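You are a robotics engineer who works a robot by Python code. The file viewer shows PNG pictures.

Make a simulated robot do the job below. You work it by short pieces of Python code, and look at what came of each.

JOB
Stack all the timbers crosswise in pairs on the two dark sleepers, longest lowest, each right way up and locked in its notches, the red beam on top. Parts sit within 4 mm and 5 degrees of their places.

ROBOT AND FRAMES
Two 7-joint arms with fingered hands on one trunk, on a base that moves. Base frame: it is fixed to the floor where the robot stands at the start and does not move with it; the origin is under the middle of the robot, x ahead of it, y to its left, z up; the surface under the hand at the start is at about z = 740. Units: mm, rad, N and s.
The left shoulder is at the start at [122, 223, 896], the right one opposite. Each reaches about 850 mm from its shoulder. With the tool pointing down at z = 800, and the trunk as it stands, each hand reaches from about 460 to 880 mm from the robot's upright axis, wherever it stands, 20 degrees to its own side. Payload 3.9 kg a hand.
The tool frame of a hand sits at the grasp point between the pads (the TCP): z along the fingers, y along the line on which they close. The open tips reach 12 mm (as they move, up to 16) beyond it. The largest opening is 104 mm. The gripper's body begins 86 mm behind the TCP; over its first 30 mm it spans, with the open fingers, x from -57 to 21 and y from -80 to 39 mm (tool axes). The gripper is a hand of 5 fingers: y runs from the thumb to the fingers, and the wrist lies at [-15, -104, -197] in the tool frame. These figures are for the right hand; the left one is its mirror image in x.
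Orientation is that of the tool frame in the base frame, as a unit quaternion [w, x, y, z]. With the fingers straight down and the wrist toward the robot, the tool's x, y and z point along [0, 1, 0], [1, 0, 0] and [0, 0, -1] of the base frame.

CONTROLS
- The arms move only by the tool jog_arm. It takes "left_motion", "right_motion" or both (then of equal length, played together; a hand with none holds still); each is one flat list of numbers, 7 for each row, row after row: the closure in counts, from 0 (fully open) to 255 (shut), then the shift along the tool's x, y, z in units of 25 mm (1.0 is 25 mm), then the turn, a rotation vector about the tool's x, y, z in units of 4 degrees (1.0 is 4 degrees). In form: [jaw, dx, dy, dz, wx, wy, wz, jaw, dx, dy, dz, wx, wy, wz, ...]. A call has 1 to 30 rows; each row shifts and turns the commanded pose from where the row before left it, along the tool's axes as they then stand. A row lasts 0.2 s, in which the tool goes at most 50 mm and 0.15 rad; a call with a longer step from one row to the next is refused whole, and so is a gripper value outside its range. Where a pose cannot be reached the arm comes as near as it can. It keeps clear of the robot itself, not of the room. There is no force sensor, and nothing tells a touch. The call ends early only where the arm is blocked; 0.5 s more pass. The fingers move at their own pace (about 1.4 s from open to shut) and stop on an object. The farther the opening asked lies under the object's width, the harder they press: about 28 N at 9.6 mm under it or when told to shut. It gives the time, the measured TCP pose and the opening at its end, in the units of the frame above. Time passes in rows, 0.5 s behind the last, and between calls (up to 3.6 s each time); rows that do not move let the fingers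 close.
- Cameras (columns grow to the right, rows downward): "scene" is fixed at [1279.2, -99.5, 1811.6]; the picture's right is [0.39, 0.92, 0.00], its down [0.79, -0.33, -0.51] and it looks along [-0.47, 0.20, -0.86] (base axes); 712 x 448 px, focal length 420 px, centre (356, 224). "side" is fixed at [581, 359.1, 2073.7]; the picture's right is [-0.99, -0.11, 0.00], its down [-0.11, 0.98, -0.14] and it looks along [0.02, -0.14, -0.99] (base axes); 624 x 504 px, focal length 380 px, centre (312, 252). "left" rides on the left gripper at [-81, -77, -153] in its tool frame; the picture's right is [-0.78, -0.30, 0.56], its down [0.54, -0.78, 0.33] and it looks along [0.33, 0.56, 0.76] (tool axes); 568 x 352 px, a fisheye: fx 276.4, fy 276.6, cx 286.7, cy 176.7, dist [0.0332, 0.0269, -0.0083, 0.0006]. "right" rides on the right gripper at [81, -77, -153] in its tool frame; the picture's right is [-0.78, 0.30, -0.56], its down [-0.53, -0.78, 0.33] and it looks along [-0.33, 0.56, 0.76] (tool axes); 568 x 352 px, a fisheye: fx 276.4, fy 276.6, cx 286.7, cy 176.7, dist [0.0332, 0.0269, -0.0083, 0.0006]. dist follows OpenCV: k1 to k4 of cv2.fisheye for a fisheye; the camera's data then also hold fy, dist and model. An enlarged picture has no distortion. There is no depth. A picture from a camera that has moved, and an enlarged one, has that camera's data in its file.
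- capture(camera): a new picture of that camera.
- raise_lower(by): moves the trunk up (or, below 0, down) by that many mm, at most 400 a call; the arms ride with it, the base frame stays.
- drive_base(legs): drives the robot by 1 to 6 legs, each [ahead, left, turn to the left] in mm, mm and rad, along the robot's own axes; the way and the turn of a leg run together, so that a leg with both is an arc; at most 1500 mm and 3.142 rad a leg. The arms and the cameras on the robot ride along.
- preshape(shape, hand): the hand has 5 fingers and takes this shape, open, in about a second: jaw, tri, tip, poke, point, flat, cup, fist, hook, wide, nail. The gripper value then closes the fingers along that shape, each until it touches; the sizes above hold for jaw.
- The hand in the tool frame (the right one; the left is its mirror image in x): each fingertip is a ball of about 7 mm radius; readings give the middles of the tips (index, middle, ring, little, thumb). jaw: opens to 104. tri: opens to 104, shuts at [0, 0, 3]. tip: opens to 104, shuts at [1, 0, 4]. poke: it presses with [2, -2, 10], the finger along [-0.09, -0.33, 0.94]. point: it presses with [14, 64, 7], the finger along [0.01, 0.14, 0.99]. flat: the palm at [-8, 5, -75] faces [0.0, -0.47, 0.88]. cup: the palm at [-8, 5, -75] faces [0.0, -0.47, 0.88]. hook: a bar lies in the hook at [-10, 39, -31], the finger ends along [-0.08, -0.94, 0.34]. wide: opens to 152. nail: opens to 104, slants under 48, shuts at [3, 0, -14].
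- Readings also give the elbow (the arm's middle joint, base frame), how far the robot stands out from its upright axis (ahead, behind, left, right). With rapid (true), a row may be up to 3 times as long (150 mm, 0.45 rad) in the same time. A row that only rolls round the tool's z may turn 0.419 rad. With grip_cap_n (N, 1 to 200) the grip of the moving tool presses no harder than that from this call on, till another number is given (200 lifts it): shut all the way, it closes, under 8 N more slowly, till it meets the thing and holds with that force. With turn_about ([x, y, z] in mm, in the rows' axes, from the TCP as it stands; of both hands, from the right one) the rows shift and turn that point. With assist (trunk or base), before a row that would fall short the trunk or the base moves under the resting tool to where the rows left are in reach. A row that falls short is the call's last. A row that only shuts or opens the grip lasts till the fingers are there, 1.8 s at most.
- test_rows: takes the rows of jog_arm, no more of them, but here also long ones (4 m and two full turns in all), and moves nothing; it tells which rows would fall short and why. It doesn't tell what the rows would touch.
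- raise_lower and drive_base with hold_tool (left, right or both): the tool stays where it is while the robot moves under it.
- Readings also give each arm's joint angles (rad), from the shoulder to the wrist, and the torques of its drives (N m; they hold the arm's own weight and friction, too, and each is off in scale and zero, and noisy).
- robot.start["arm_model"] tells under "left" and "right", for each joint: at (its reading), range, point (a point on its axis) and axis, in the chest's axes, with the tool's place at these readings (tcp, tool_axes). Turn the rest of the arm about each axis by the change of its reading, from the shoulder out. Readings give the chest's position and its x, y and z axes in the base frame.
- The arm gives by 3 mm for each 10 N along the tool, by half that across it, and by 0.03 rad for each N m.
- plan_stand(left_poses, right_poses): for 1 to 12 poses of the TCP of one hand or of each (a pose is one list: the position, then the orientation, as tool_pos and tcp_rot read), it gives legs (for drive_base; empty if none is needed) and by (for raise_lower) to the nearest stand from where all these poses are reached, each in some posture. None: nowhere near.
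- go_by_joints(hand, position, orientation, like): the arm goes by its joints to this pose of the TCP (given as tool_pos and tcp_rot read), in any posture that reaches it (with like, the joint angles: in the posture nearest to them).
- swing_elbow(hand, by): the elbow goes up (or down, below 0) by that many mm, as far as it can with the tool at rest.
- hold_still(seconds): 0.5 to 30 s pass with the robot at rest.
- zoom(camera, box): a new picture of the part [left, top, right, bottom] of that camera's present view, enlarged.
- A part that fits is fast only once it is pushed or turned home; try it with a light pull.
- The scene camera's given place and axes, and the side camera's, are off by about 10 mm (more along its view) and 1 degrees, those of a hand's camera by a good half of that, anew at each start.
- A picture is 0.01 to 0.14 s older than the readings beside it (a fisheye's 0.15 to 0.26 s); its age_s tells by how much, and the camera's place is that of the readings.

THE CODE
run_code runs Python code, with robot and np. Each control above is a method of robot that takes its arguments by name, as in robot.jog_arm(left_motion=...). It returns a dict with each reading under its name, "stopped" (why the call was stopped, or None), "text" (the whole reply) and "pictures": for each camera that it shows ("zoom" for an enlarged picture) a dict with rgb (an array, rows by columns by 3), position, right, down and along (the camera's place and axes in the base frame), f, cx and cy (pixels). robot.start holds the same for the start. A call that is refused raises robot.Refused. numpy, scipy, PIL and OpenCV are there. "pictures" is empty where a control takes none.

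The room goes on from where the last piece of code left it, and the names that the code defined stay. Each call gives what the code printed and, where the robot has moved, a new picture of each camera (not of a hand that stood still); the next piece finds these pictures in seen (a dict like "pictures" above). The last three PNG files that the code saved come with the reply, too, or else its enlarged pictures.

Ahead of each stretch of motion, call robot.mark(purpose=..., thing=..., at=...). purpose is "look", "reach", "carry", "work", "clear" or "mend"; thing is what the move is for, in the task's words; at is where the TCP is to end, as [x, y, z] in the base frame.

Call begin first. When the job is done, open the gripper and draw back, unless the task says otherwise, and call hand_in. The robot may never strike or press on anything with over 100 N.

Request:
begin()

```text
The code runs in /workdir/runs/start0.
time: 0.0
left_tool_pos: [561.5, 158.2, 998.3]
left_tcp_rot: [0.0, 0.707, 0.708, 0.0]
left_gripper_width: 103.9
left_shape: jaw
left_fingertips: [[-6.2, 58.2, 3.4], [11.8, 58.4, 4.2], [28.3, 59.9, 0.3], [42.4, 56.8, -19.6], [0.2, -59.2, 2.2]]
left_joint angles: [2.285, 0.572, -0.948, 1.681, 1.304, -2.016, 0.956]
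left_joint torques: [13.69, -0.11, 6.21, 0.2, -0.8, 0.42, 0.05]
left_elbow: [392.8, 385.5, 991.9]
right_tool_pos: [562.5, -259.8, 1052.3]
right_tcp_rot: [0.0, 0.707, 0.707, -0.001]
right_gripper_width: 103.2
right_shape: jaw
right_fingertips: [[6.5, 57.9, 3.2], [-10.8, 59.1, 3.9], [-27.7, 58.6, 0.1], [-43.1, 56.8, -18.7], [0.1, -58.8, 1.7]]
right_joint angles: [2.417, 0.733, -0.967, 1.501, -1.778, 2.012, -2.47]
right_joint torques: [9.75, -4.56, 5.11, -1.26, -0.47, -0.7, -0.1]
right_elbow: [349.7, -430.7, 1015.5]
trunk travel left (down, up): [-50.0, 341.0]
robot x, y, heading: [-2.9, 0.4, -0.001]
stands out: [639.0, 457.0, 466.0, 510.0]
chest position: [88.6, -0.5, 910.4]
chest axes: [[0.9157, 0.0002, -0.4018], [0.0, 1.0, 0.0004], [0.4018, -0.0004, 0.9157]]
at 0 s; pictures: scene, right, left, side
```

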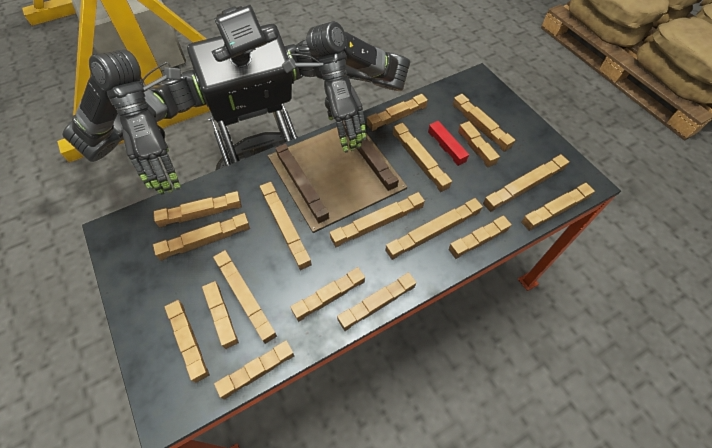

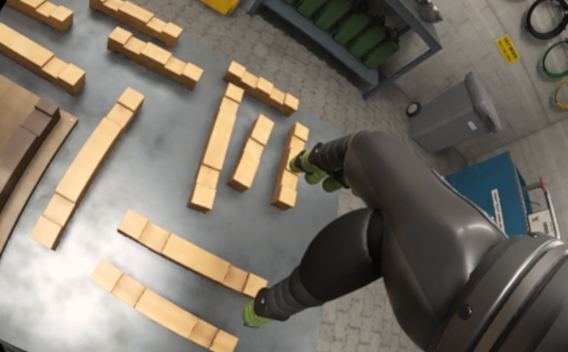

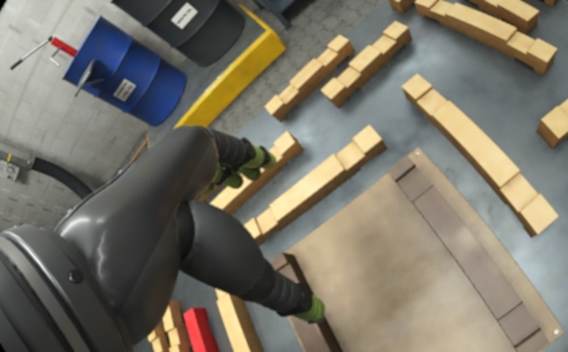

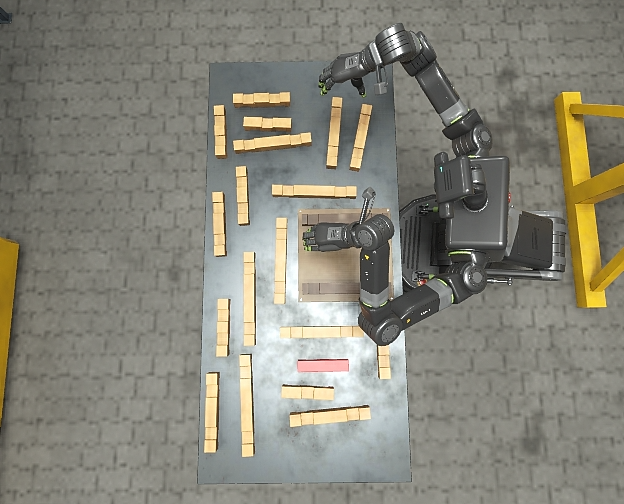

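```python
import json, os
from PIL import Image
print(robot.start.keys())
for k,v in robot.start.items():
    if k not in ('pictures','text'): print(k, v)
for k,p in robot.start['pictures'].items():
    print(k,{a:(b if a!='rgb' else b.shape) for a,b in p.items()})
r=robot.zoom(camera='side', box=[190,50,420,280])
print(r['text'])
print({a:(b if a!='rgb' else b.shape) for a,b in r['pictures']['zoom'].items()})
r2=robot.zoom(camera='side', box=[190,260,420,490])
print(os.getcwd(), os.listdir('.'))
```

```text
dict_keys(['stopped', 'text', 'time', 'left_tool_pos', 'left_tcp_rot', 'left_gripper_width', 'left_shape', 'left_fingertips', 'left_joint angles', 'left_joint torques', 'left_elbow', 'right_tool_pos', 'right_tcp_rot', 'right_gripper_width', 'right_shape', 'right_fingertips', 'right_joint angles', 'right_joint torques', 'right_elbow', 'trunk travel left (down, up)', 'robot x, y, heading', 'stands out', 'chest position', 'chest axes', 'pictures', 'arm_model'])
stopped None
time 0.0
left_tool_pos [561.5, 158.2, 998.3]
left_tcp_rot [0.0, 0.707, 0.708, 0.0]
left_gripper_width 103.9
left_shape jaw
left_fingertips [[-6.2, 58.2, 3.4], [11.8, 58.4, 4.2], [28.3, 59.9, 0.3], [42.4, 56.8, -19.6], [0.2, -59.2, 2.2]]
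left_joint angles [2.285, 0.572, -0.948, 1.681, 1.304, -2.016, 0.956]
left_joint torques [13.69, -0.11, 6.21, 0.2, -0.8, 0.42, 0.05]
left_elbow [392.8, 385.5, 991.9]
right_tool_pos [562.5, -259.8, 1052.3]
right_tcp_rot [0.0, 0.707, 0.707, -0.001]
right_gripper_width 103.2
right_shape jaw
right_fingertips [[6.5, 57.9, 3.2], [-10.8, 59.1, 3.9], [-27.7, 58.6, 0.1], [-43.1, 56.8, -18.7], [0.1, -58.8, 1.7]]
right_joint angles [2.417, 0.733, -0.967, 1.501, -1.778, 2.012, -2.47]
right_joint torques [9.75, -4.56, 5.11, -1.26, -0.47, -0.7, -0.1]
right_elbow [349.7, -430.7, 1015.5]
trunk travel left (down, up) [-50.0, 341.0]
robot x, y, heading [-2.9, 0.4, -0.001]
stands out [639.0, 457.0, 466.0, 510.0]
chest position [88.6, -0.5, 910.4]
chest axes [[0.9157, 0.0002, -0.4018], [0.0, 1.0, 0.0004], [0.4018, -0.0004, 0.9157]]
arm_model {'left': {'at': [2.28499, 0.57264, -0.94806, 1.68023, 1.30446, -2.01498, 0.95714], 'range': [[-1.15192, 2.96706], [-0.40143, 2.56563], [-2.56563, 2.56563], [0.03491, 2.51327], [-2.86234, 2.86234], [-2.00713, 2.00713], [-3.00197, 3.00197]], 'point': [[36.4, 153.9, -0.4], [36.4, 223.4, -0.5], [98.7, 276.7, 53.9], [242.8, 387.3, 195.2], [243.5, 325.2, 272.1], [218.6, 173.5, 408.7], [266.6, 173.5, 381.8]], 'axis': [[-0.0002, -1.0, 0.0004], [-0.6578, 0.0004, 0.7531], [-0.6331, -0.5419, -0.5527], [0.7723, -0.4905, -0.4037], [0.1212, 0.7376, -0.6643], [-0.3984, -0.5768, -0.7131], [-0.873, 0.0, 0.4877]], 'slides': [False, False, False, False, False, False, False], 'tcp': [393.8, 158.5, 270.4], 'tool_axes': [[-0.0005, 1.0, -0.001], [0.9149, 0.0009, 0.4037], [0.4037, -0.0007, -0.9149]]}, 'right': {'at': [2.41676, 0.73269, -0.96674, 1.50081, -1.77867, 2.01271, -2.46877], 'range': [[-1.15192, 2.96706], [-0.40143, 2.56563], [-2.56563, 2.56563], [0.03491, 2.51327], [-2.86234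, 2.86234], [-2.00713, 2.00713], [-3.00197, 3.00197]], 'point': [[36.4, -153.2, -0.3], [36.4, -222.7, -0.3], [84.6, -288.4, 54.6], [195.8, -429.6, 198.5], [202.9, -389.2, 288.4], [197.0, -273.3, 458.1], [245.0, -273.3, 431.3]], 'axis': [[-0.0002, -1.0, 0.0004], [0.7512, -0.0003, -0.6601], [0.4906, -0.6688, 0.5587], [-0.8691, -0.422, 0.258], [-0.0287, 0.5638, 0.8254], [-0.3038, 0.7817, -0.5446], [0.8731, -0.0003, -0.4876]], 'slides': [False, False, False, False, False, False, False], 'tcp': [372.2, -258.3, 319.8], 'tool_axes': [[0.0, 1.0, -0.0006], [0.9148, 0.0002, 0.4038], [0.4038, -0.0006, -0.9148]]}}
scene {'position': array([1279.2,  -99.5, 1811.6]), 'right': array([0.3858, 0.9226, 0.    ]), 'down': array([ 0.7933, -0.3317, -0.5106]), 'along': array([-0.471 ,  0.197 , -0.8598]), 'f': 419.8, 'cx': 356.0, 'cy': 224.0, 'age_s': 0.023, 'rgb': (448, 712, 3)}
right {'position': array([ 485.5, -176.8, 1205.1]), 'right': array([ 0.2977, -0.7764,  0.5554]), 'down': array([-0.777 , -0.535 , -0.3315]), 'along': array([ 0.5546, -0.3328, -0.7627]), 'f': 276.4, 'cx': 286.7, 'cy': 176.7, 'fy': 276.6, 'dist': array([ 0.0332,  0.0269, -0.0083,  0.0006]), 'model': 'fisheye', 'age_s': 0.228, 'rgb': (352, 568, 3)}
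left {'position': array([ 485.6,   77. , 1150.4]), 'right': array([-0.2959, -0.7767, -0.556 ]), 'down': array([-0.7776,  0.5339, -0.3319]), 'along': array([ 0.5547,  0.3341, -0.762 ]), 'f': 276.4, 'cx': 286.7, 'cy': 176.7, 'fy': 276.6, 'dist': array([ 0.0332,  0.0269, -0.0083,  0.0006]), 'model': 'fisheye', 'age_s': 0.191, 'rgb': (352, 568, 3)}
side {'position': array([ 581. ,  359.1, 2073.7]), 'right': array([-0.9935, -0.1141,  0.    ]), 'down': array([-0.113 ,  0.9834, -0.1422]), 'along': array([ 0.0162, -0.1413, -0.9898]), 'f': 380.4, 'cx': 312.0, 'cy': 252.0, 'age_s': 0.023, 'rgb': (504, 624, 3)}
2.19 times; it has an f, cx and cy of its own
{'position': array([ 581. ,  359.1, 2073.7]), 'right': array([-0.9935, -0.1141,  0.    ]), 'down': array([-0.113 ,  0.9834, -0.1422]), 'along': array([ 0.0162, -0.1413, -0.9898]), 'f': 833.6, 'cx': 327.3, 'cy': 442.6, 'age_s': 0.023, 'rgb': (504, 624, 3)}
/workdir/runs/start0 ['now.json', '.link', '.new', '.mark', '.shown', 'printed.txt', 'pics']
at 0 s; pictures: 002_zoom.png, 003_zoom.png
```

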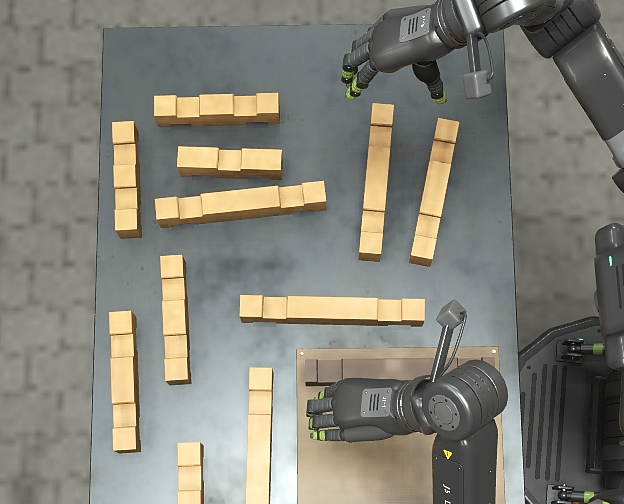

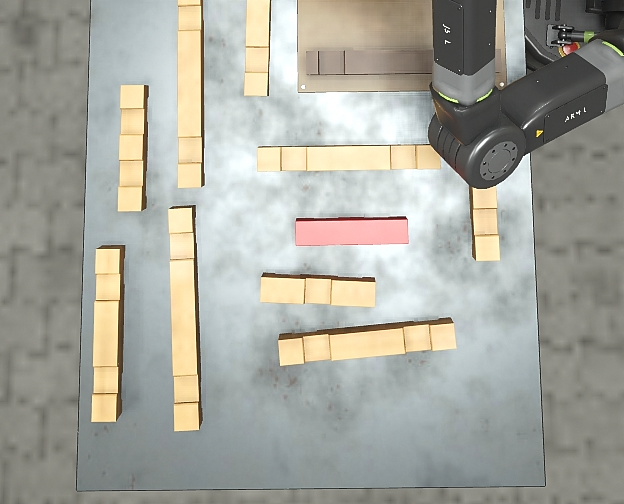

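```python
Z={}
def zm(cam,box,name=None):
    r=robot.zoom(camera=cam, box=list(box)); p=r['pictures']['zoom']
    if name: Z[name]=p
    return p
zm('scene',[140,170,320,283],'s1')
zm('scene',[150,270,350,410],'s2')
zm('scene',[260,120,440,240],'s3')
```

```text
at 0 s; pictures: 004_zoom.png, 005_zoom.png, 006_zoom.png
```

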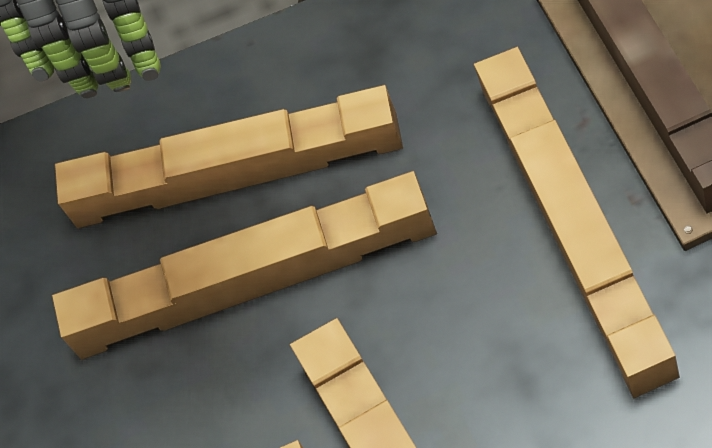

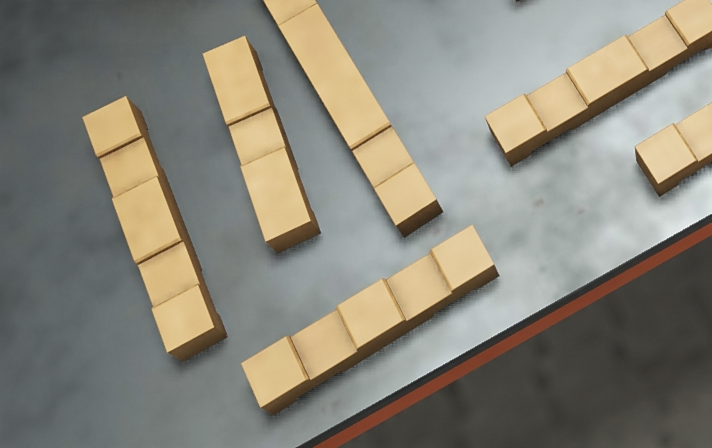

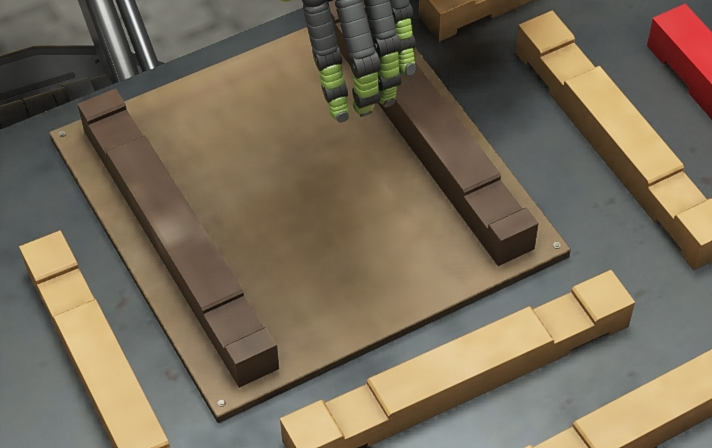

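```python
zm('scene',[360,80,530,195],'s4')
zm('scene',[430,140,610,262],'s5')
zm('scene',[280,185,500,335],'s6')
```

```text
at 0 s; pictures: 007_zoom.png, 008_zoom.png, 009_zoom.png
```

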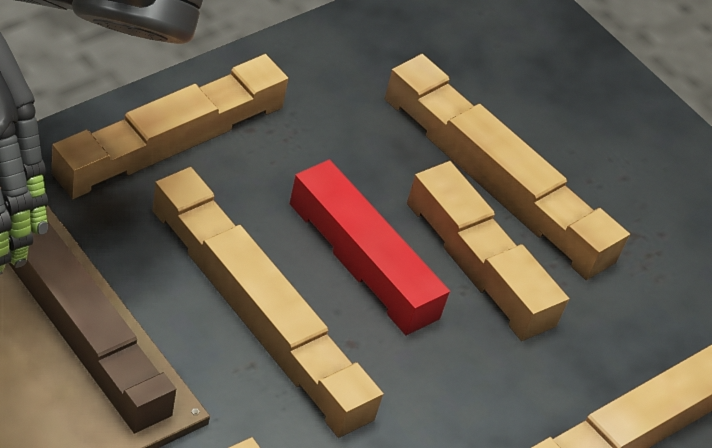

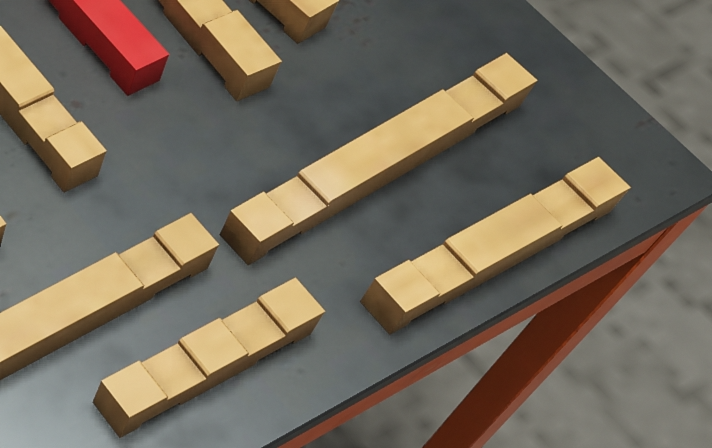

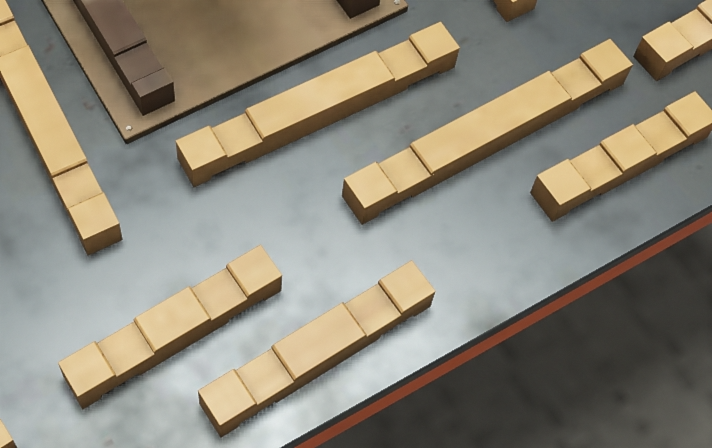

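```python
import time, cv2, pickle
t0=time.time()
p=zm('side',[200,80,304,164]); print(p['f'],p['cx'],p['cy'],p['rgb'].shape, time.time()-t0)
p=zm('scene',[140,180,140+118,180+74]); print(p['f'],p['cx'],p['cy'],p['rgb'].shape, time.time()-t0)
print(open('now.json').read()[:600]); print(os.listdir('pics'))
```

```text
2282.6 672.0 1032.0 (504, 624, 3) 0.8874280452728271
2533.2 1303.3 266.2 (448, 712, 3) 1.5385913848876953
{"scene": "pics/001_scene", "right": "pics/001_right", "left": "pics/001_left", "side": "pics/001_side"}
['011_zoom.png', '001_scene.png', '001_right.png', '007_zoom.json', '004_zoom.png', '008_zoom.png', '000_scene.png', '003_zoom.json', '005_zoom.png', '000_left.json', '001_right.json', '000_left.png', '002_zoom.json', '000_scene.json', '011_zoom.json', '007_zoom.png', '001_side.png', '001_side.json', '010_zoom.json', '008_zoom.json', '009_zoom.png', '000_right.png', '001_left.png', '001_left.json', '006_zoom.json', '006_zoom.png', '004_zoom.json', '000_side.json', '010_zoom.png', '003_zoom.png', '009_zoom.json', '002_zoom.png', '005_zoom.json', '001_scene.json', '000_right.json', '000_side.png']
at 0 s; pictures: 010_zoom.png, 011_zoom.png
```

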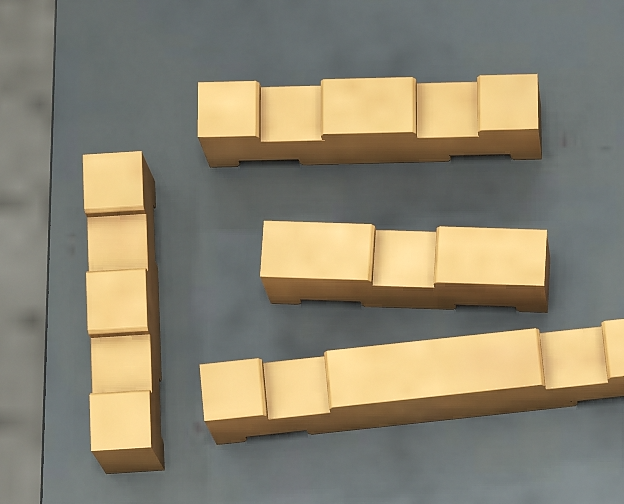

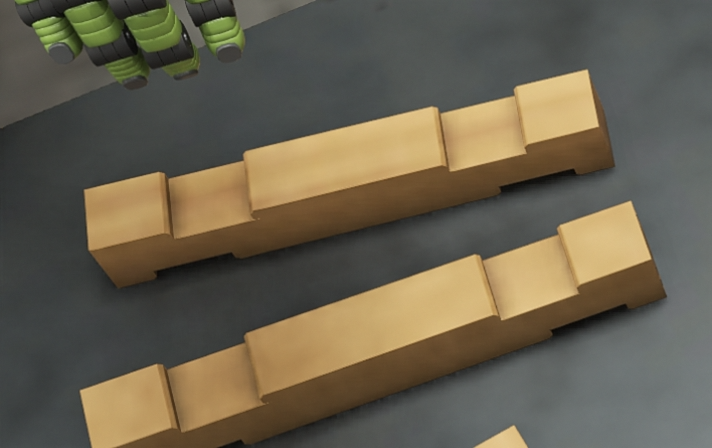

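```python
os.makedirs('w',exist_ok=True)
SZ={'side':(624,504,380.4,312.0,252.0),'scene':(712,448,419.8,356.0,224.0)}
def mosaic(cam,box,S=6):
    W,H,f,cx,cy=SZ[cam]
    l,t,r,b=box
    bw,bh=int(W/S),int(H/S)
    OW,OH=(r-l)*S,(b-t)*S
    out=np.zeros((OH,OW,3),np.float32); wt=np.zeros((OH,OW),np.float32)
    F=f*S; CX=(cx-l)*S; CY=(cy-t)*S
    nx=max(1,int(np.ceil((r-l-bw)/(bw-6)))+1); ny=max(1,int(np.ceil((b-t-bh)/(bh-6)))+1)
    for y0 in np.linspace(t,max(t,b-bh),ny):
        for x0 in np.linspace(l,max(l,r-bw),nx):
            x0=int(round(x0)); y0=int(round(y0))
            p=robot.zoom(camera=cam,box=[x0,y0,x0+bw,y0+bh])['pictures']['zoom']
            s=F/p['f']
            # pixel-centre convention: index i has coordinate i+0.5
            M=np.array([[s,0,CX-s*p['cx']+0.5*s-0.5],[0,s,CY-s*p['cy']+0.5*s-0.5]])
            h,w=p['rgb'].shape[:2]
            ww=np.minimum.outer(np.minimum(np.arange(h)+1,h-np.arange(h)),np.minimum(np.arange(w)+1,w-np.arange(w))).astype(np.float32)
            ww=np.minimum(ww,20)**2
            im=cv2.warpAffine(p['rgb'].astype(np.float32),M,(OW,OH),flags=cv2.INTER_LINEAR,borderMode=cv2.BORDER_REPLICATE)
            w2=cv2.warpAffine(ww,M,(OW,OH),flags=cv2.INTER_LINEAR)
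            out+=im*w2[...,None]; wt+=w2
    out=(out/np.maximum(wt,1e-6)[...,None]).clip(0,255).astype(np.uint8)
    d={k:p[k] for k in ('position','right','down','along')}
    d.update(rgb=out,f=F,cx=CX,cy=CY,cam=cam)
    return d
t0=time.time()
MS=mosaic('side',[190,20,430,495])
MC=mosaic('scene',[70,50,630,448])
print(time.time()-t0, MS['rgb'].shape, MC['rgb'].shape)
pickle.dump((MS,MC),open('w/mos0.pkl','wb'))
Image.fromarray(MS['rgb']).save('w/ms.png'); Image.fromarray(MC['rgb']).save('w/mc.png')
```

```text
45.78470706939697 (2850, 1440, 3) (2388, 3360, 3)
at 0 s; pictures: none, as the robot has not moved
```

View /workdir/runs/start0/w/ms.png

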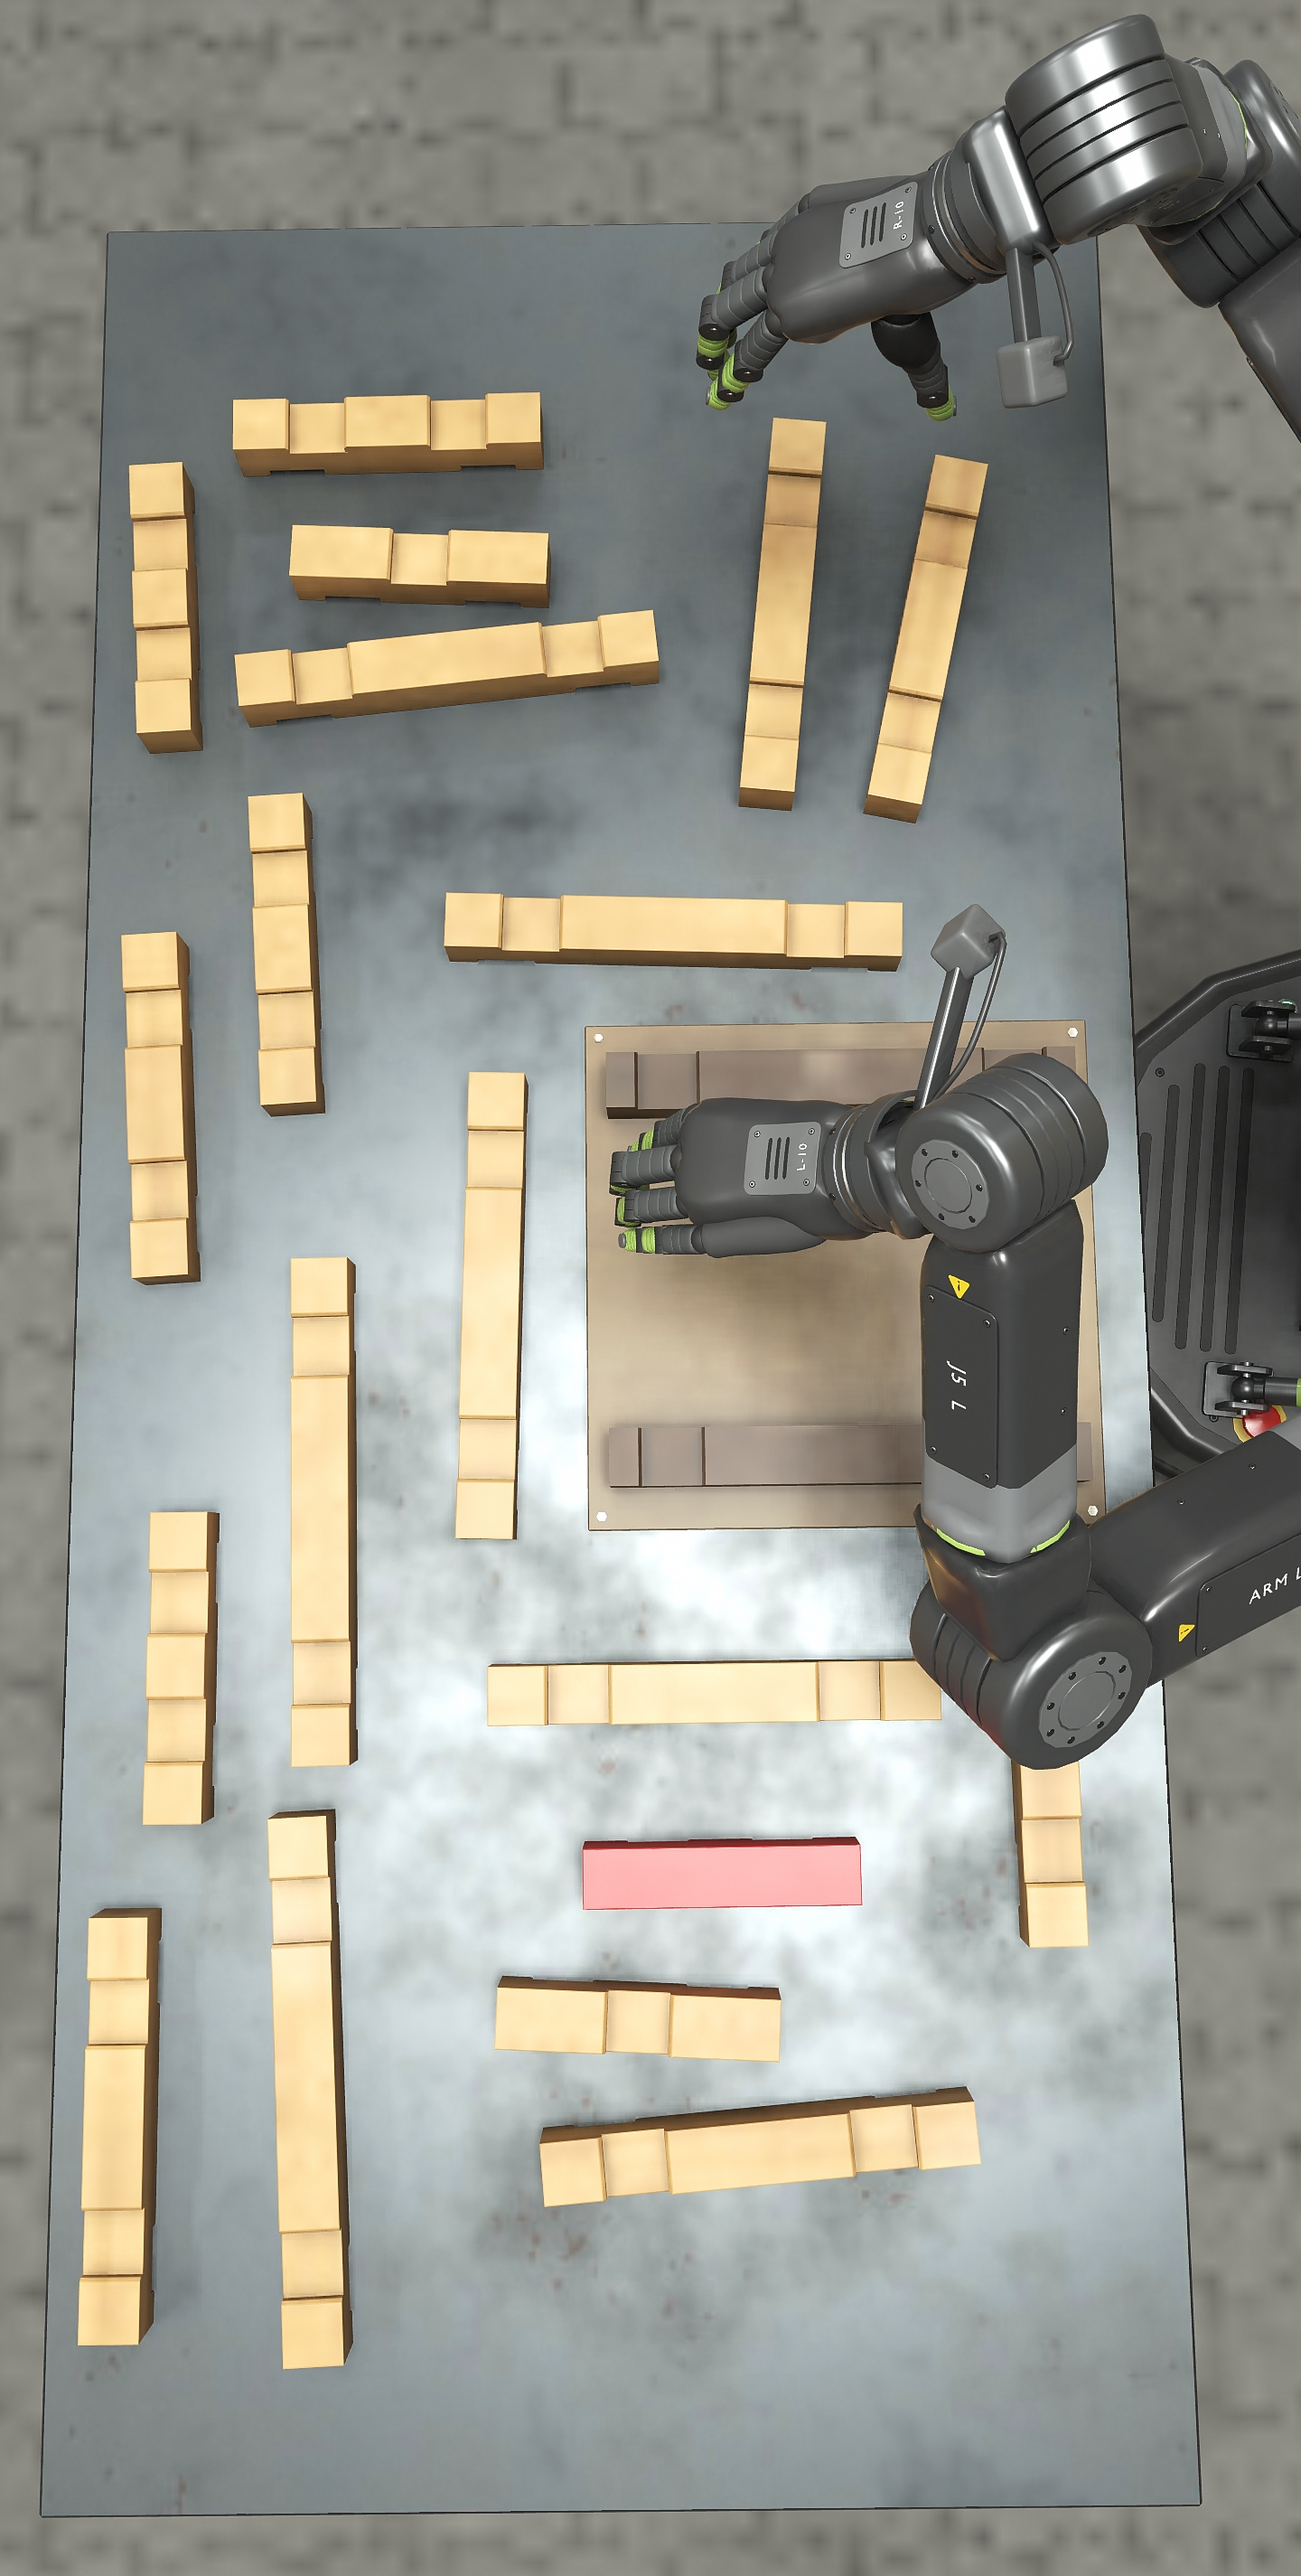

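View /workdir/runs/start0/w/mc.png

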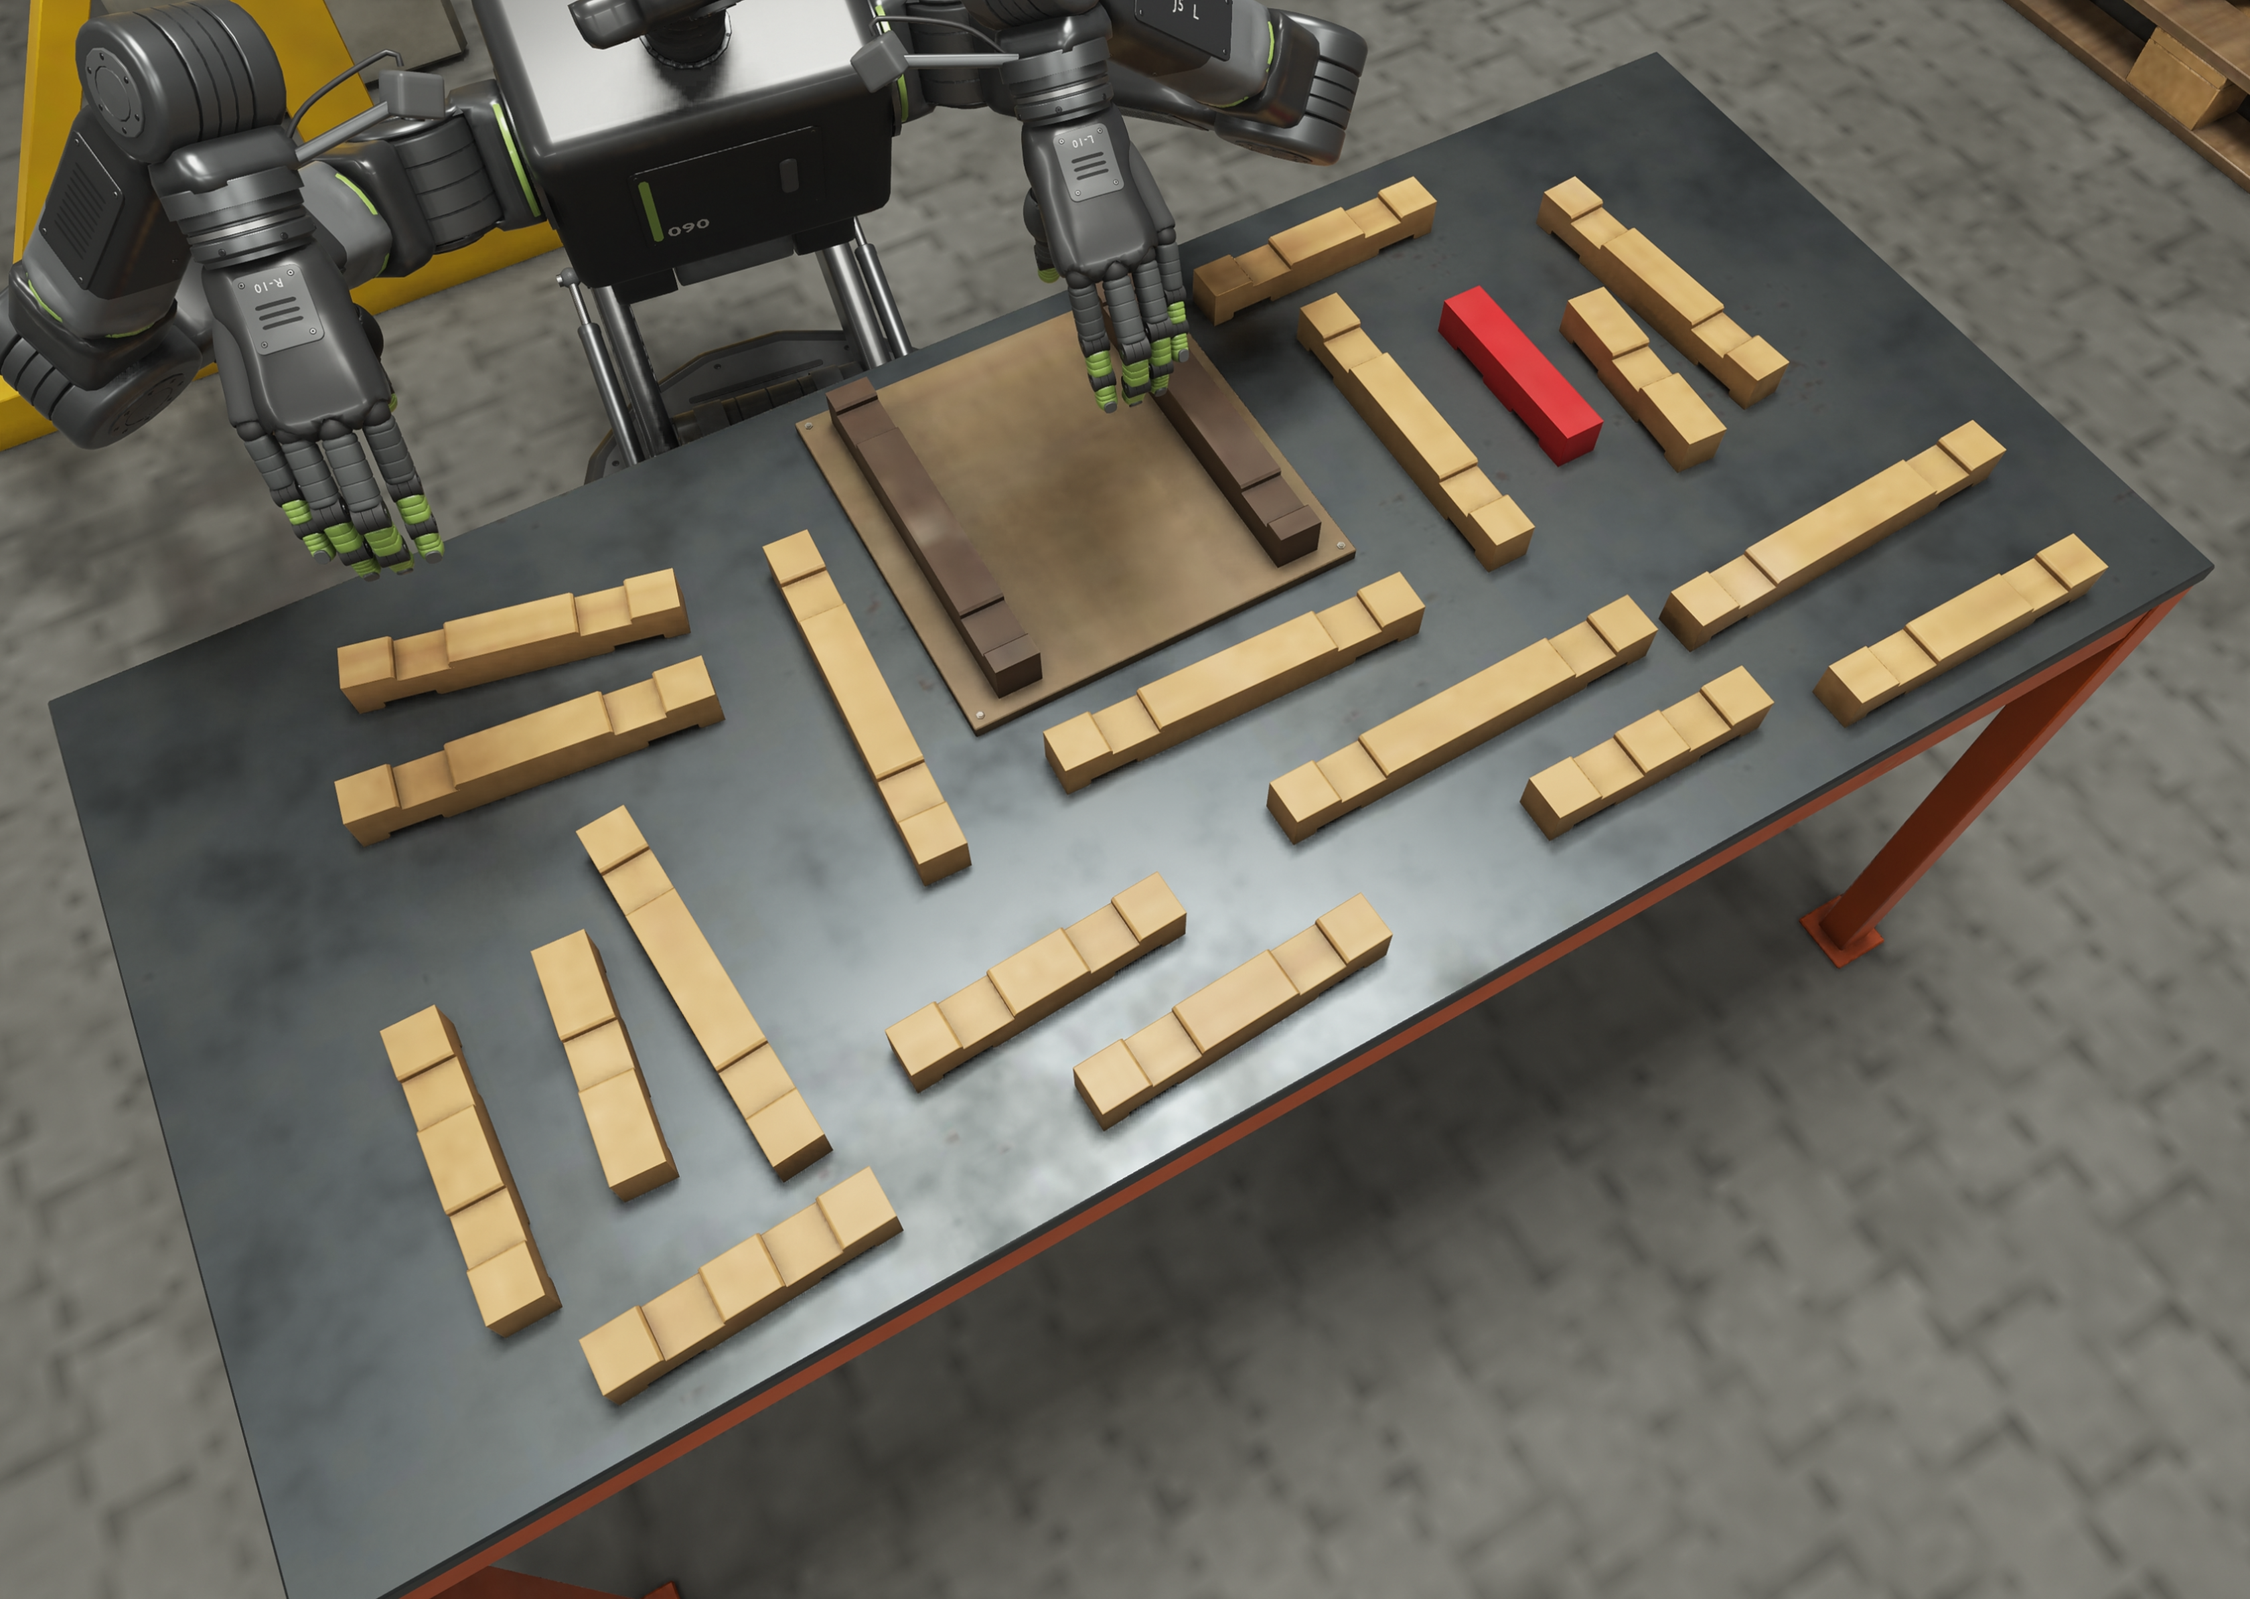

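```python
from scipy.optimize import least_squares
from scipy.spatial.transform import Rotation as Rot
np.set_printoptions(precision=2,suppress=True,linewidth=160)
PT={
1:([(233,400),(233,450),(541,443),(540,392)],[(493,1346),(556,1315),(442,1021),(386,1048)]),
2:([(293,525),(290,575),(548,584),(550,533)],[(619,1206),(680,1177),(594,943),(539,967)]),
3:([(235,655),(238,707),(658,660),(653,610)],[(784,1185),(840,1152),(633,817),(585,845)]),
4:([(129,464),(137,732),(191,730),(182,462)],[(588,1361),(617,1416),(914,1238),(883,1185)]),
5:([(773,418),(741,789),(795,793),(827,422)],[(350,839),(724,707),(713,666),(340,794)]),
6:([(936,455),(868,793),(923,803),(989,464)],[(346,700),(691,615),(683,577),(343,658)]),
7:([(446,893),(444,947),(903,957),(903,903)],[(931,875),(984,851),(820,538),(774,556)]),
8:([(248,796),(261,1104),(317,1101),(303,793)],[(927,1094),(1204,928),(1175,885),(899,1047)]),
9:([(121,935),(132,1278),(188,1276),(176,932)],[(1119,1131),(1414,950),(1382,907),(1090,1086)]),
10:([(470,1072),(456,1537),(514,1539),(525,1073)],[(1084,783),(1447,615),(1422,581),(1060,745)]),
11:([(291,1258),(291,1766),(350,1765),(348,1258)],[(1317,833),(1684,639),(1654,604),(1289,794)]),
12:([(150,1512),(142,1824),(201,1825),(208,1513)],[(1582,830),(1802,712),(1769,676),(1552,791)]),
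13:([(488,1666),(489,1726),(941,1719),(940,1660)],[(1517,554),(1558,535),(1358,297),(1321,313)]),
14:([(583,1849),(584,1910),(863,1905),(862,1844)],[(1589,446),(1628,428),(1503,290),(1467,305)]),
15:([None,(1030,1947),(1089,1946),None],[(1229,302),(1459,206),(1436,179),(1213,272)]),
16:([(498,1987),(495,2049),(780,2062),(782,2000)],[(1715,453),(1753,435),(1627,292),(1592,307)]),
17:([(540,2143),(545,2207),(982,2163),(975,2101)],[(1781,386),(1817,368),(1600,179),(1567,193)]),
18:([(268,1818),(283,2369),(345,2366),(328,1816)],[(1727,637),(2037,456),(2004,426),(1696,601)]),
19:([(89,1917),(78,2345),(139,2345),(148,1917)],[(1888,715),(2141,575),(2106,542),(1856,677)]),
}
PT[4]=(PT[4][0],[(617,1416),(914,1238),(883,1185),(588,1361)])
ks,kc=1440/1302,3360/2285
def camR(p):
    M=np.array([p['right'],p['down'],p['along']]).T
    U,_,Vt=np.linalg.svd(M); return U@Vt
def ray(p,uv):
    d=camR(p)@np.array([(uv[0]-p['cx'])/p['f'],(uv[1]-p['cy'])/p['f'],1]); return np.array(p['position']),d/np.linalg.norm(d)
def tri(rays):
    A=np.zeros((3,3));b=np.zeros(3)
    for o,d in rays:
        P=np.eye(3)-np.outer(d,d);A+=P;b+=P@o
    x=np.linalg.solve(A,b); return x,[np.linalg.norm(np.cross(x-o,d)) for o,d in rays]
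for k,(a,b) in PT.items():
    X=[]
    for u,v in zip(a,b):
        if u is None: continue
        x,e=tri([ray(MS,np.array(u)*ks),ray(MC,np.array(v)*kc)]); X.append(x)
    X=np.array(X)
    print(k,X.mean(0),np.linalg.norm(X-np.roll(X,1,0),axis=1),np.round(e,1))
```

```text
1 [ 851.46 -377.52  772.4 ] [207.34  36.09 208.16  36.  ] [2.8 2.8]
2 [ 816.82 -284.82  771.33] [172.45  37.64 172.55  36.57] [2.3 2.3]
3 [ 790.1  -214.18  771.01] [279.37  37.21 280.32  35.94] [2. 2.]
4 [ 986.54 -236.92  768.86] [ 36.12 188.35  36.93 189.81] [3.9 3.9]
5 [ 570.91 -277.24  771.55] [ 36.57 260.35  35.34 261.6 ] [1.8 1.8]
6 [ 473.53 -269.76  773.78] [ 35.99 243.42  36.63 242.48] [1.1 1.1]
7 [618.72 -47.97 770.7 ] [297.89  37.78 298.39  36.53] [0.8 0.8]
8 [871.68  -5.56 766.53] [ 36.43 208.01  36.31 208.57] [2.3 2.3]
9 [939.59 106.81 764.33] [ 35.21 227.13  36.04 228.02] [2.5 2.5]
10 [707.14 211.83 764.85] [ 35.73 298.79  36.08 300.39] [1. 1.]
11 [797.87 353.52 763.61] [ 36.09 318.63  36.11 318.76] [1.7 1.7]
12 [874.15 461.3  761.23] [ 35.85 192.23  36.09 192.24] [1.8 1.8]
13 [538.74 439.67 762.03] [280.76  37.41 280.23  36.02] [0.9 0.9]
14 [521.12 550.06 759.43] [171.06  37.12 171.04  36.64] [0.8 0.8]
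15 [311.69 568.78 758.13] [35.72 35.72] [1.4 1.4]
16 [562.49 643.07 756.84] [173.98  36.1  174.11  35.88] [0.3 0.3]
17 [480.44 709.14 757.68] [263.95  38.41 264.95  37.82] [0.4 0.4]
18 [759.35 702.35 757.13] [ 36.73 322.09  36.42 322.14] [0.7 0.7]
19 [872.11 738.98 756.58] [ 36.02 248.98  36.06 249.39] [1.1 1.1]
at 0 s; pictures: none, as the robot has not moved
```

```python
p=zm('right',[100,15,210,90],'r1'); print({a:(b if a!='rgb' else b.shape) for a,b in p.items()})
p=zm('left',[410,0,560,80],'l1'); print({a:(b if a!='rgb' else b.shape) for a,b in p.items()})
p=zm('left',[260,10,420,120],'l2'); print({a:(b if a!='rgb' else b.shape) for a,b in p.items()})
```

```text
{'position': array([ 485.5, -176.8, 1205.1]), 'right': array([ 0.3 , -0.78,  0.56]), 'down': array([-0.78, -0.54, -0.33]), 'along': array([ 0.55, -0.33, -0.76]), 'f': 963.9, 'cx': 849.8, 'cy': 810.9, 'age_s': 0.228, 'rgb': (568, 568, 3)}
{'position': array([ 485.6,   77. , 1150.4]), 'right': array([-0.3 , -0.78, -0.56]), 'down': array([-0.78,  0.53, -0.33]), 'along': array([ 0.55,  0.33, -0.76]), 'f': 484.5, 'cx': -238.9, 'cy': 638.0, 'age_s': 0.191, 'rgb': (568, 568, 3)}
{'position': array([ 485.6,   77. , 1150.4]), 'right': array([-0.3 , -0.78, -0.56]), 'down': array([-0.78,  0.53, -0.33]), 'along': array([ 0.55,  0.33, -0.76]), 'f': 819.2, 'cx': 88.7, 'cy': 668.4, 'age_s': 0.191, 'rgb': (568, 568, 3)}
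at 0 s; pictures: 063_zoom.png, 064_zoom.png, 065_zoom.png
```

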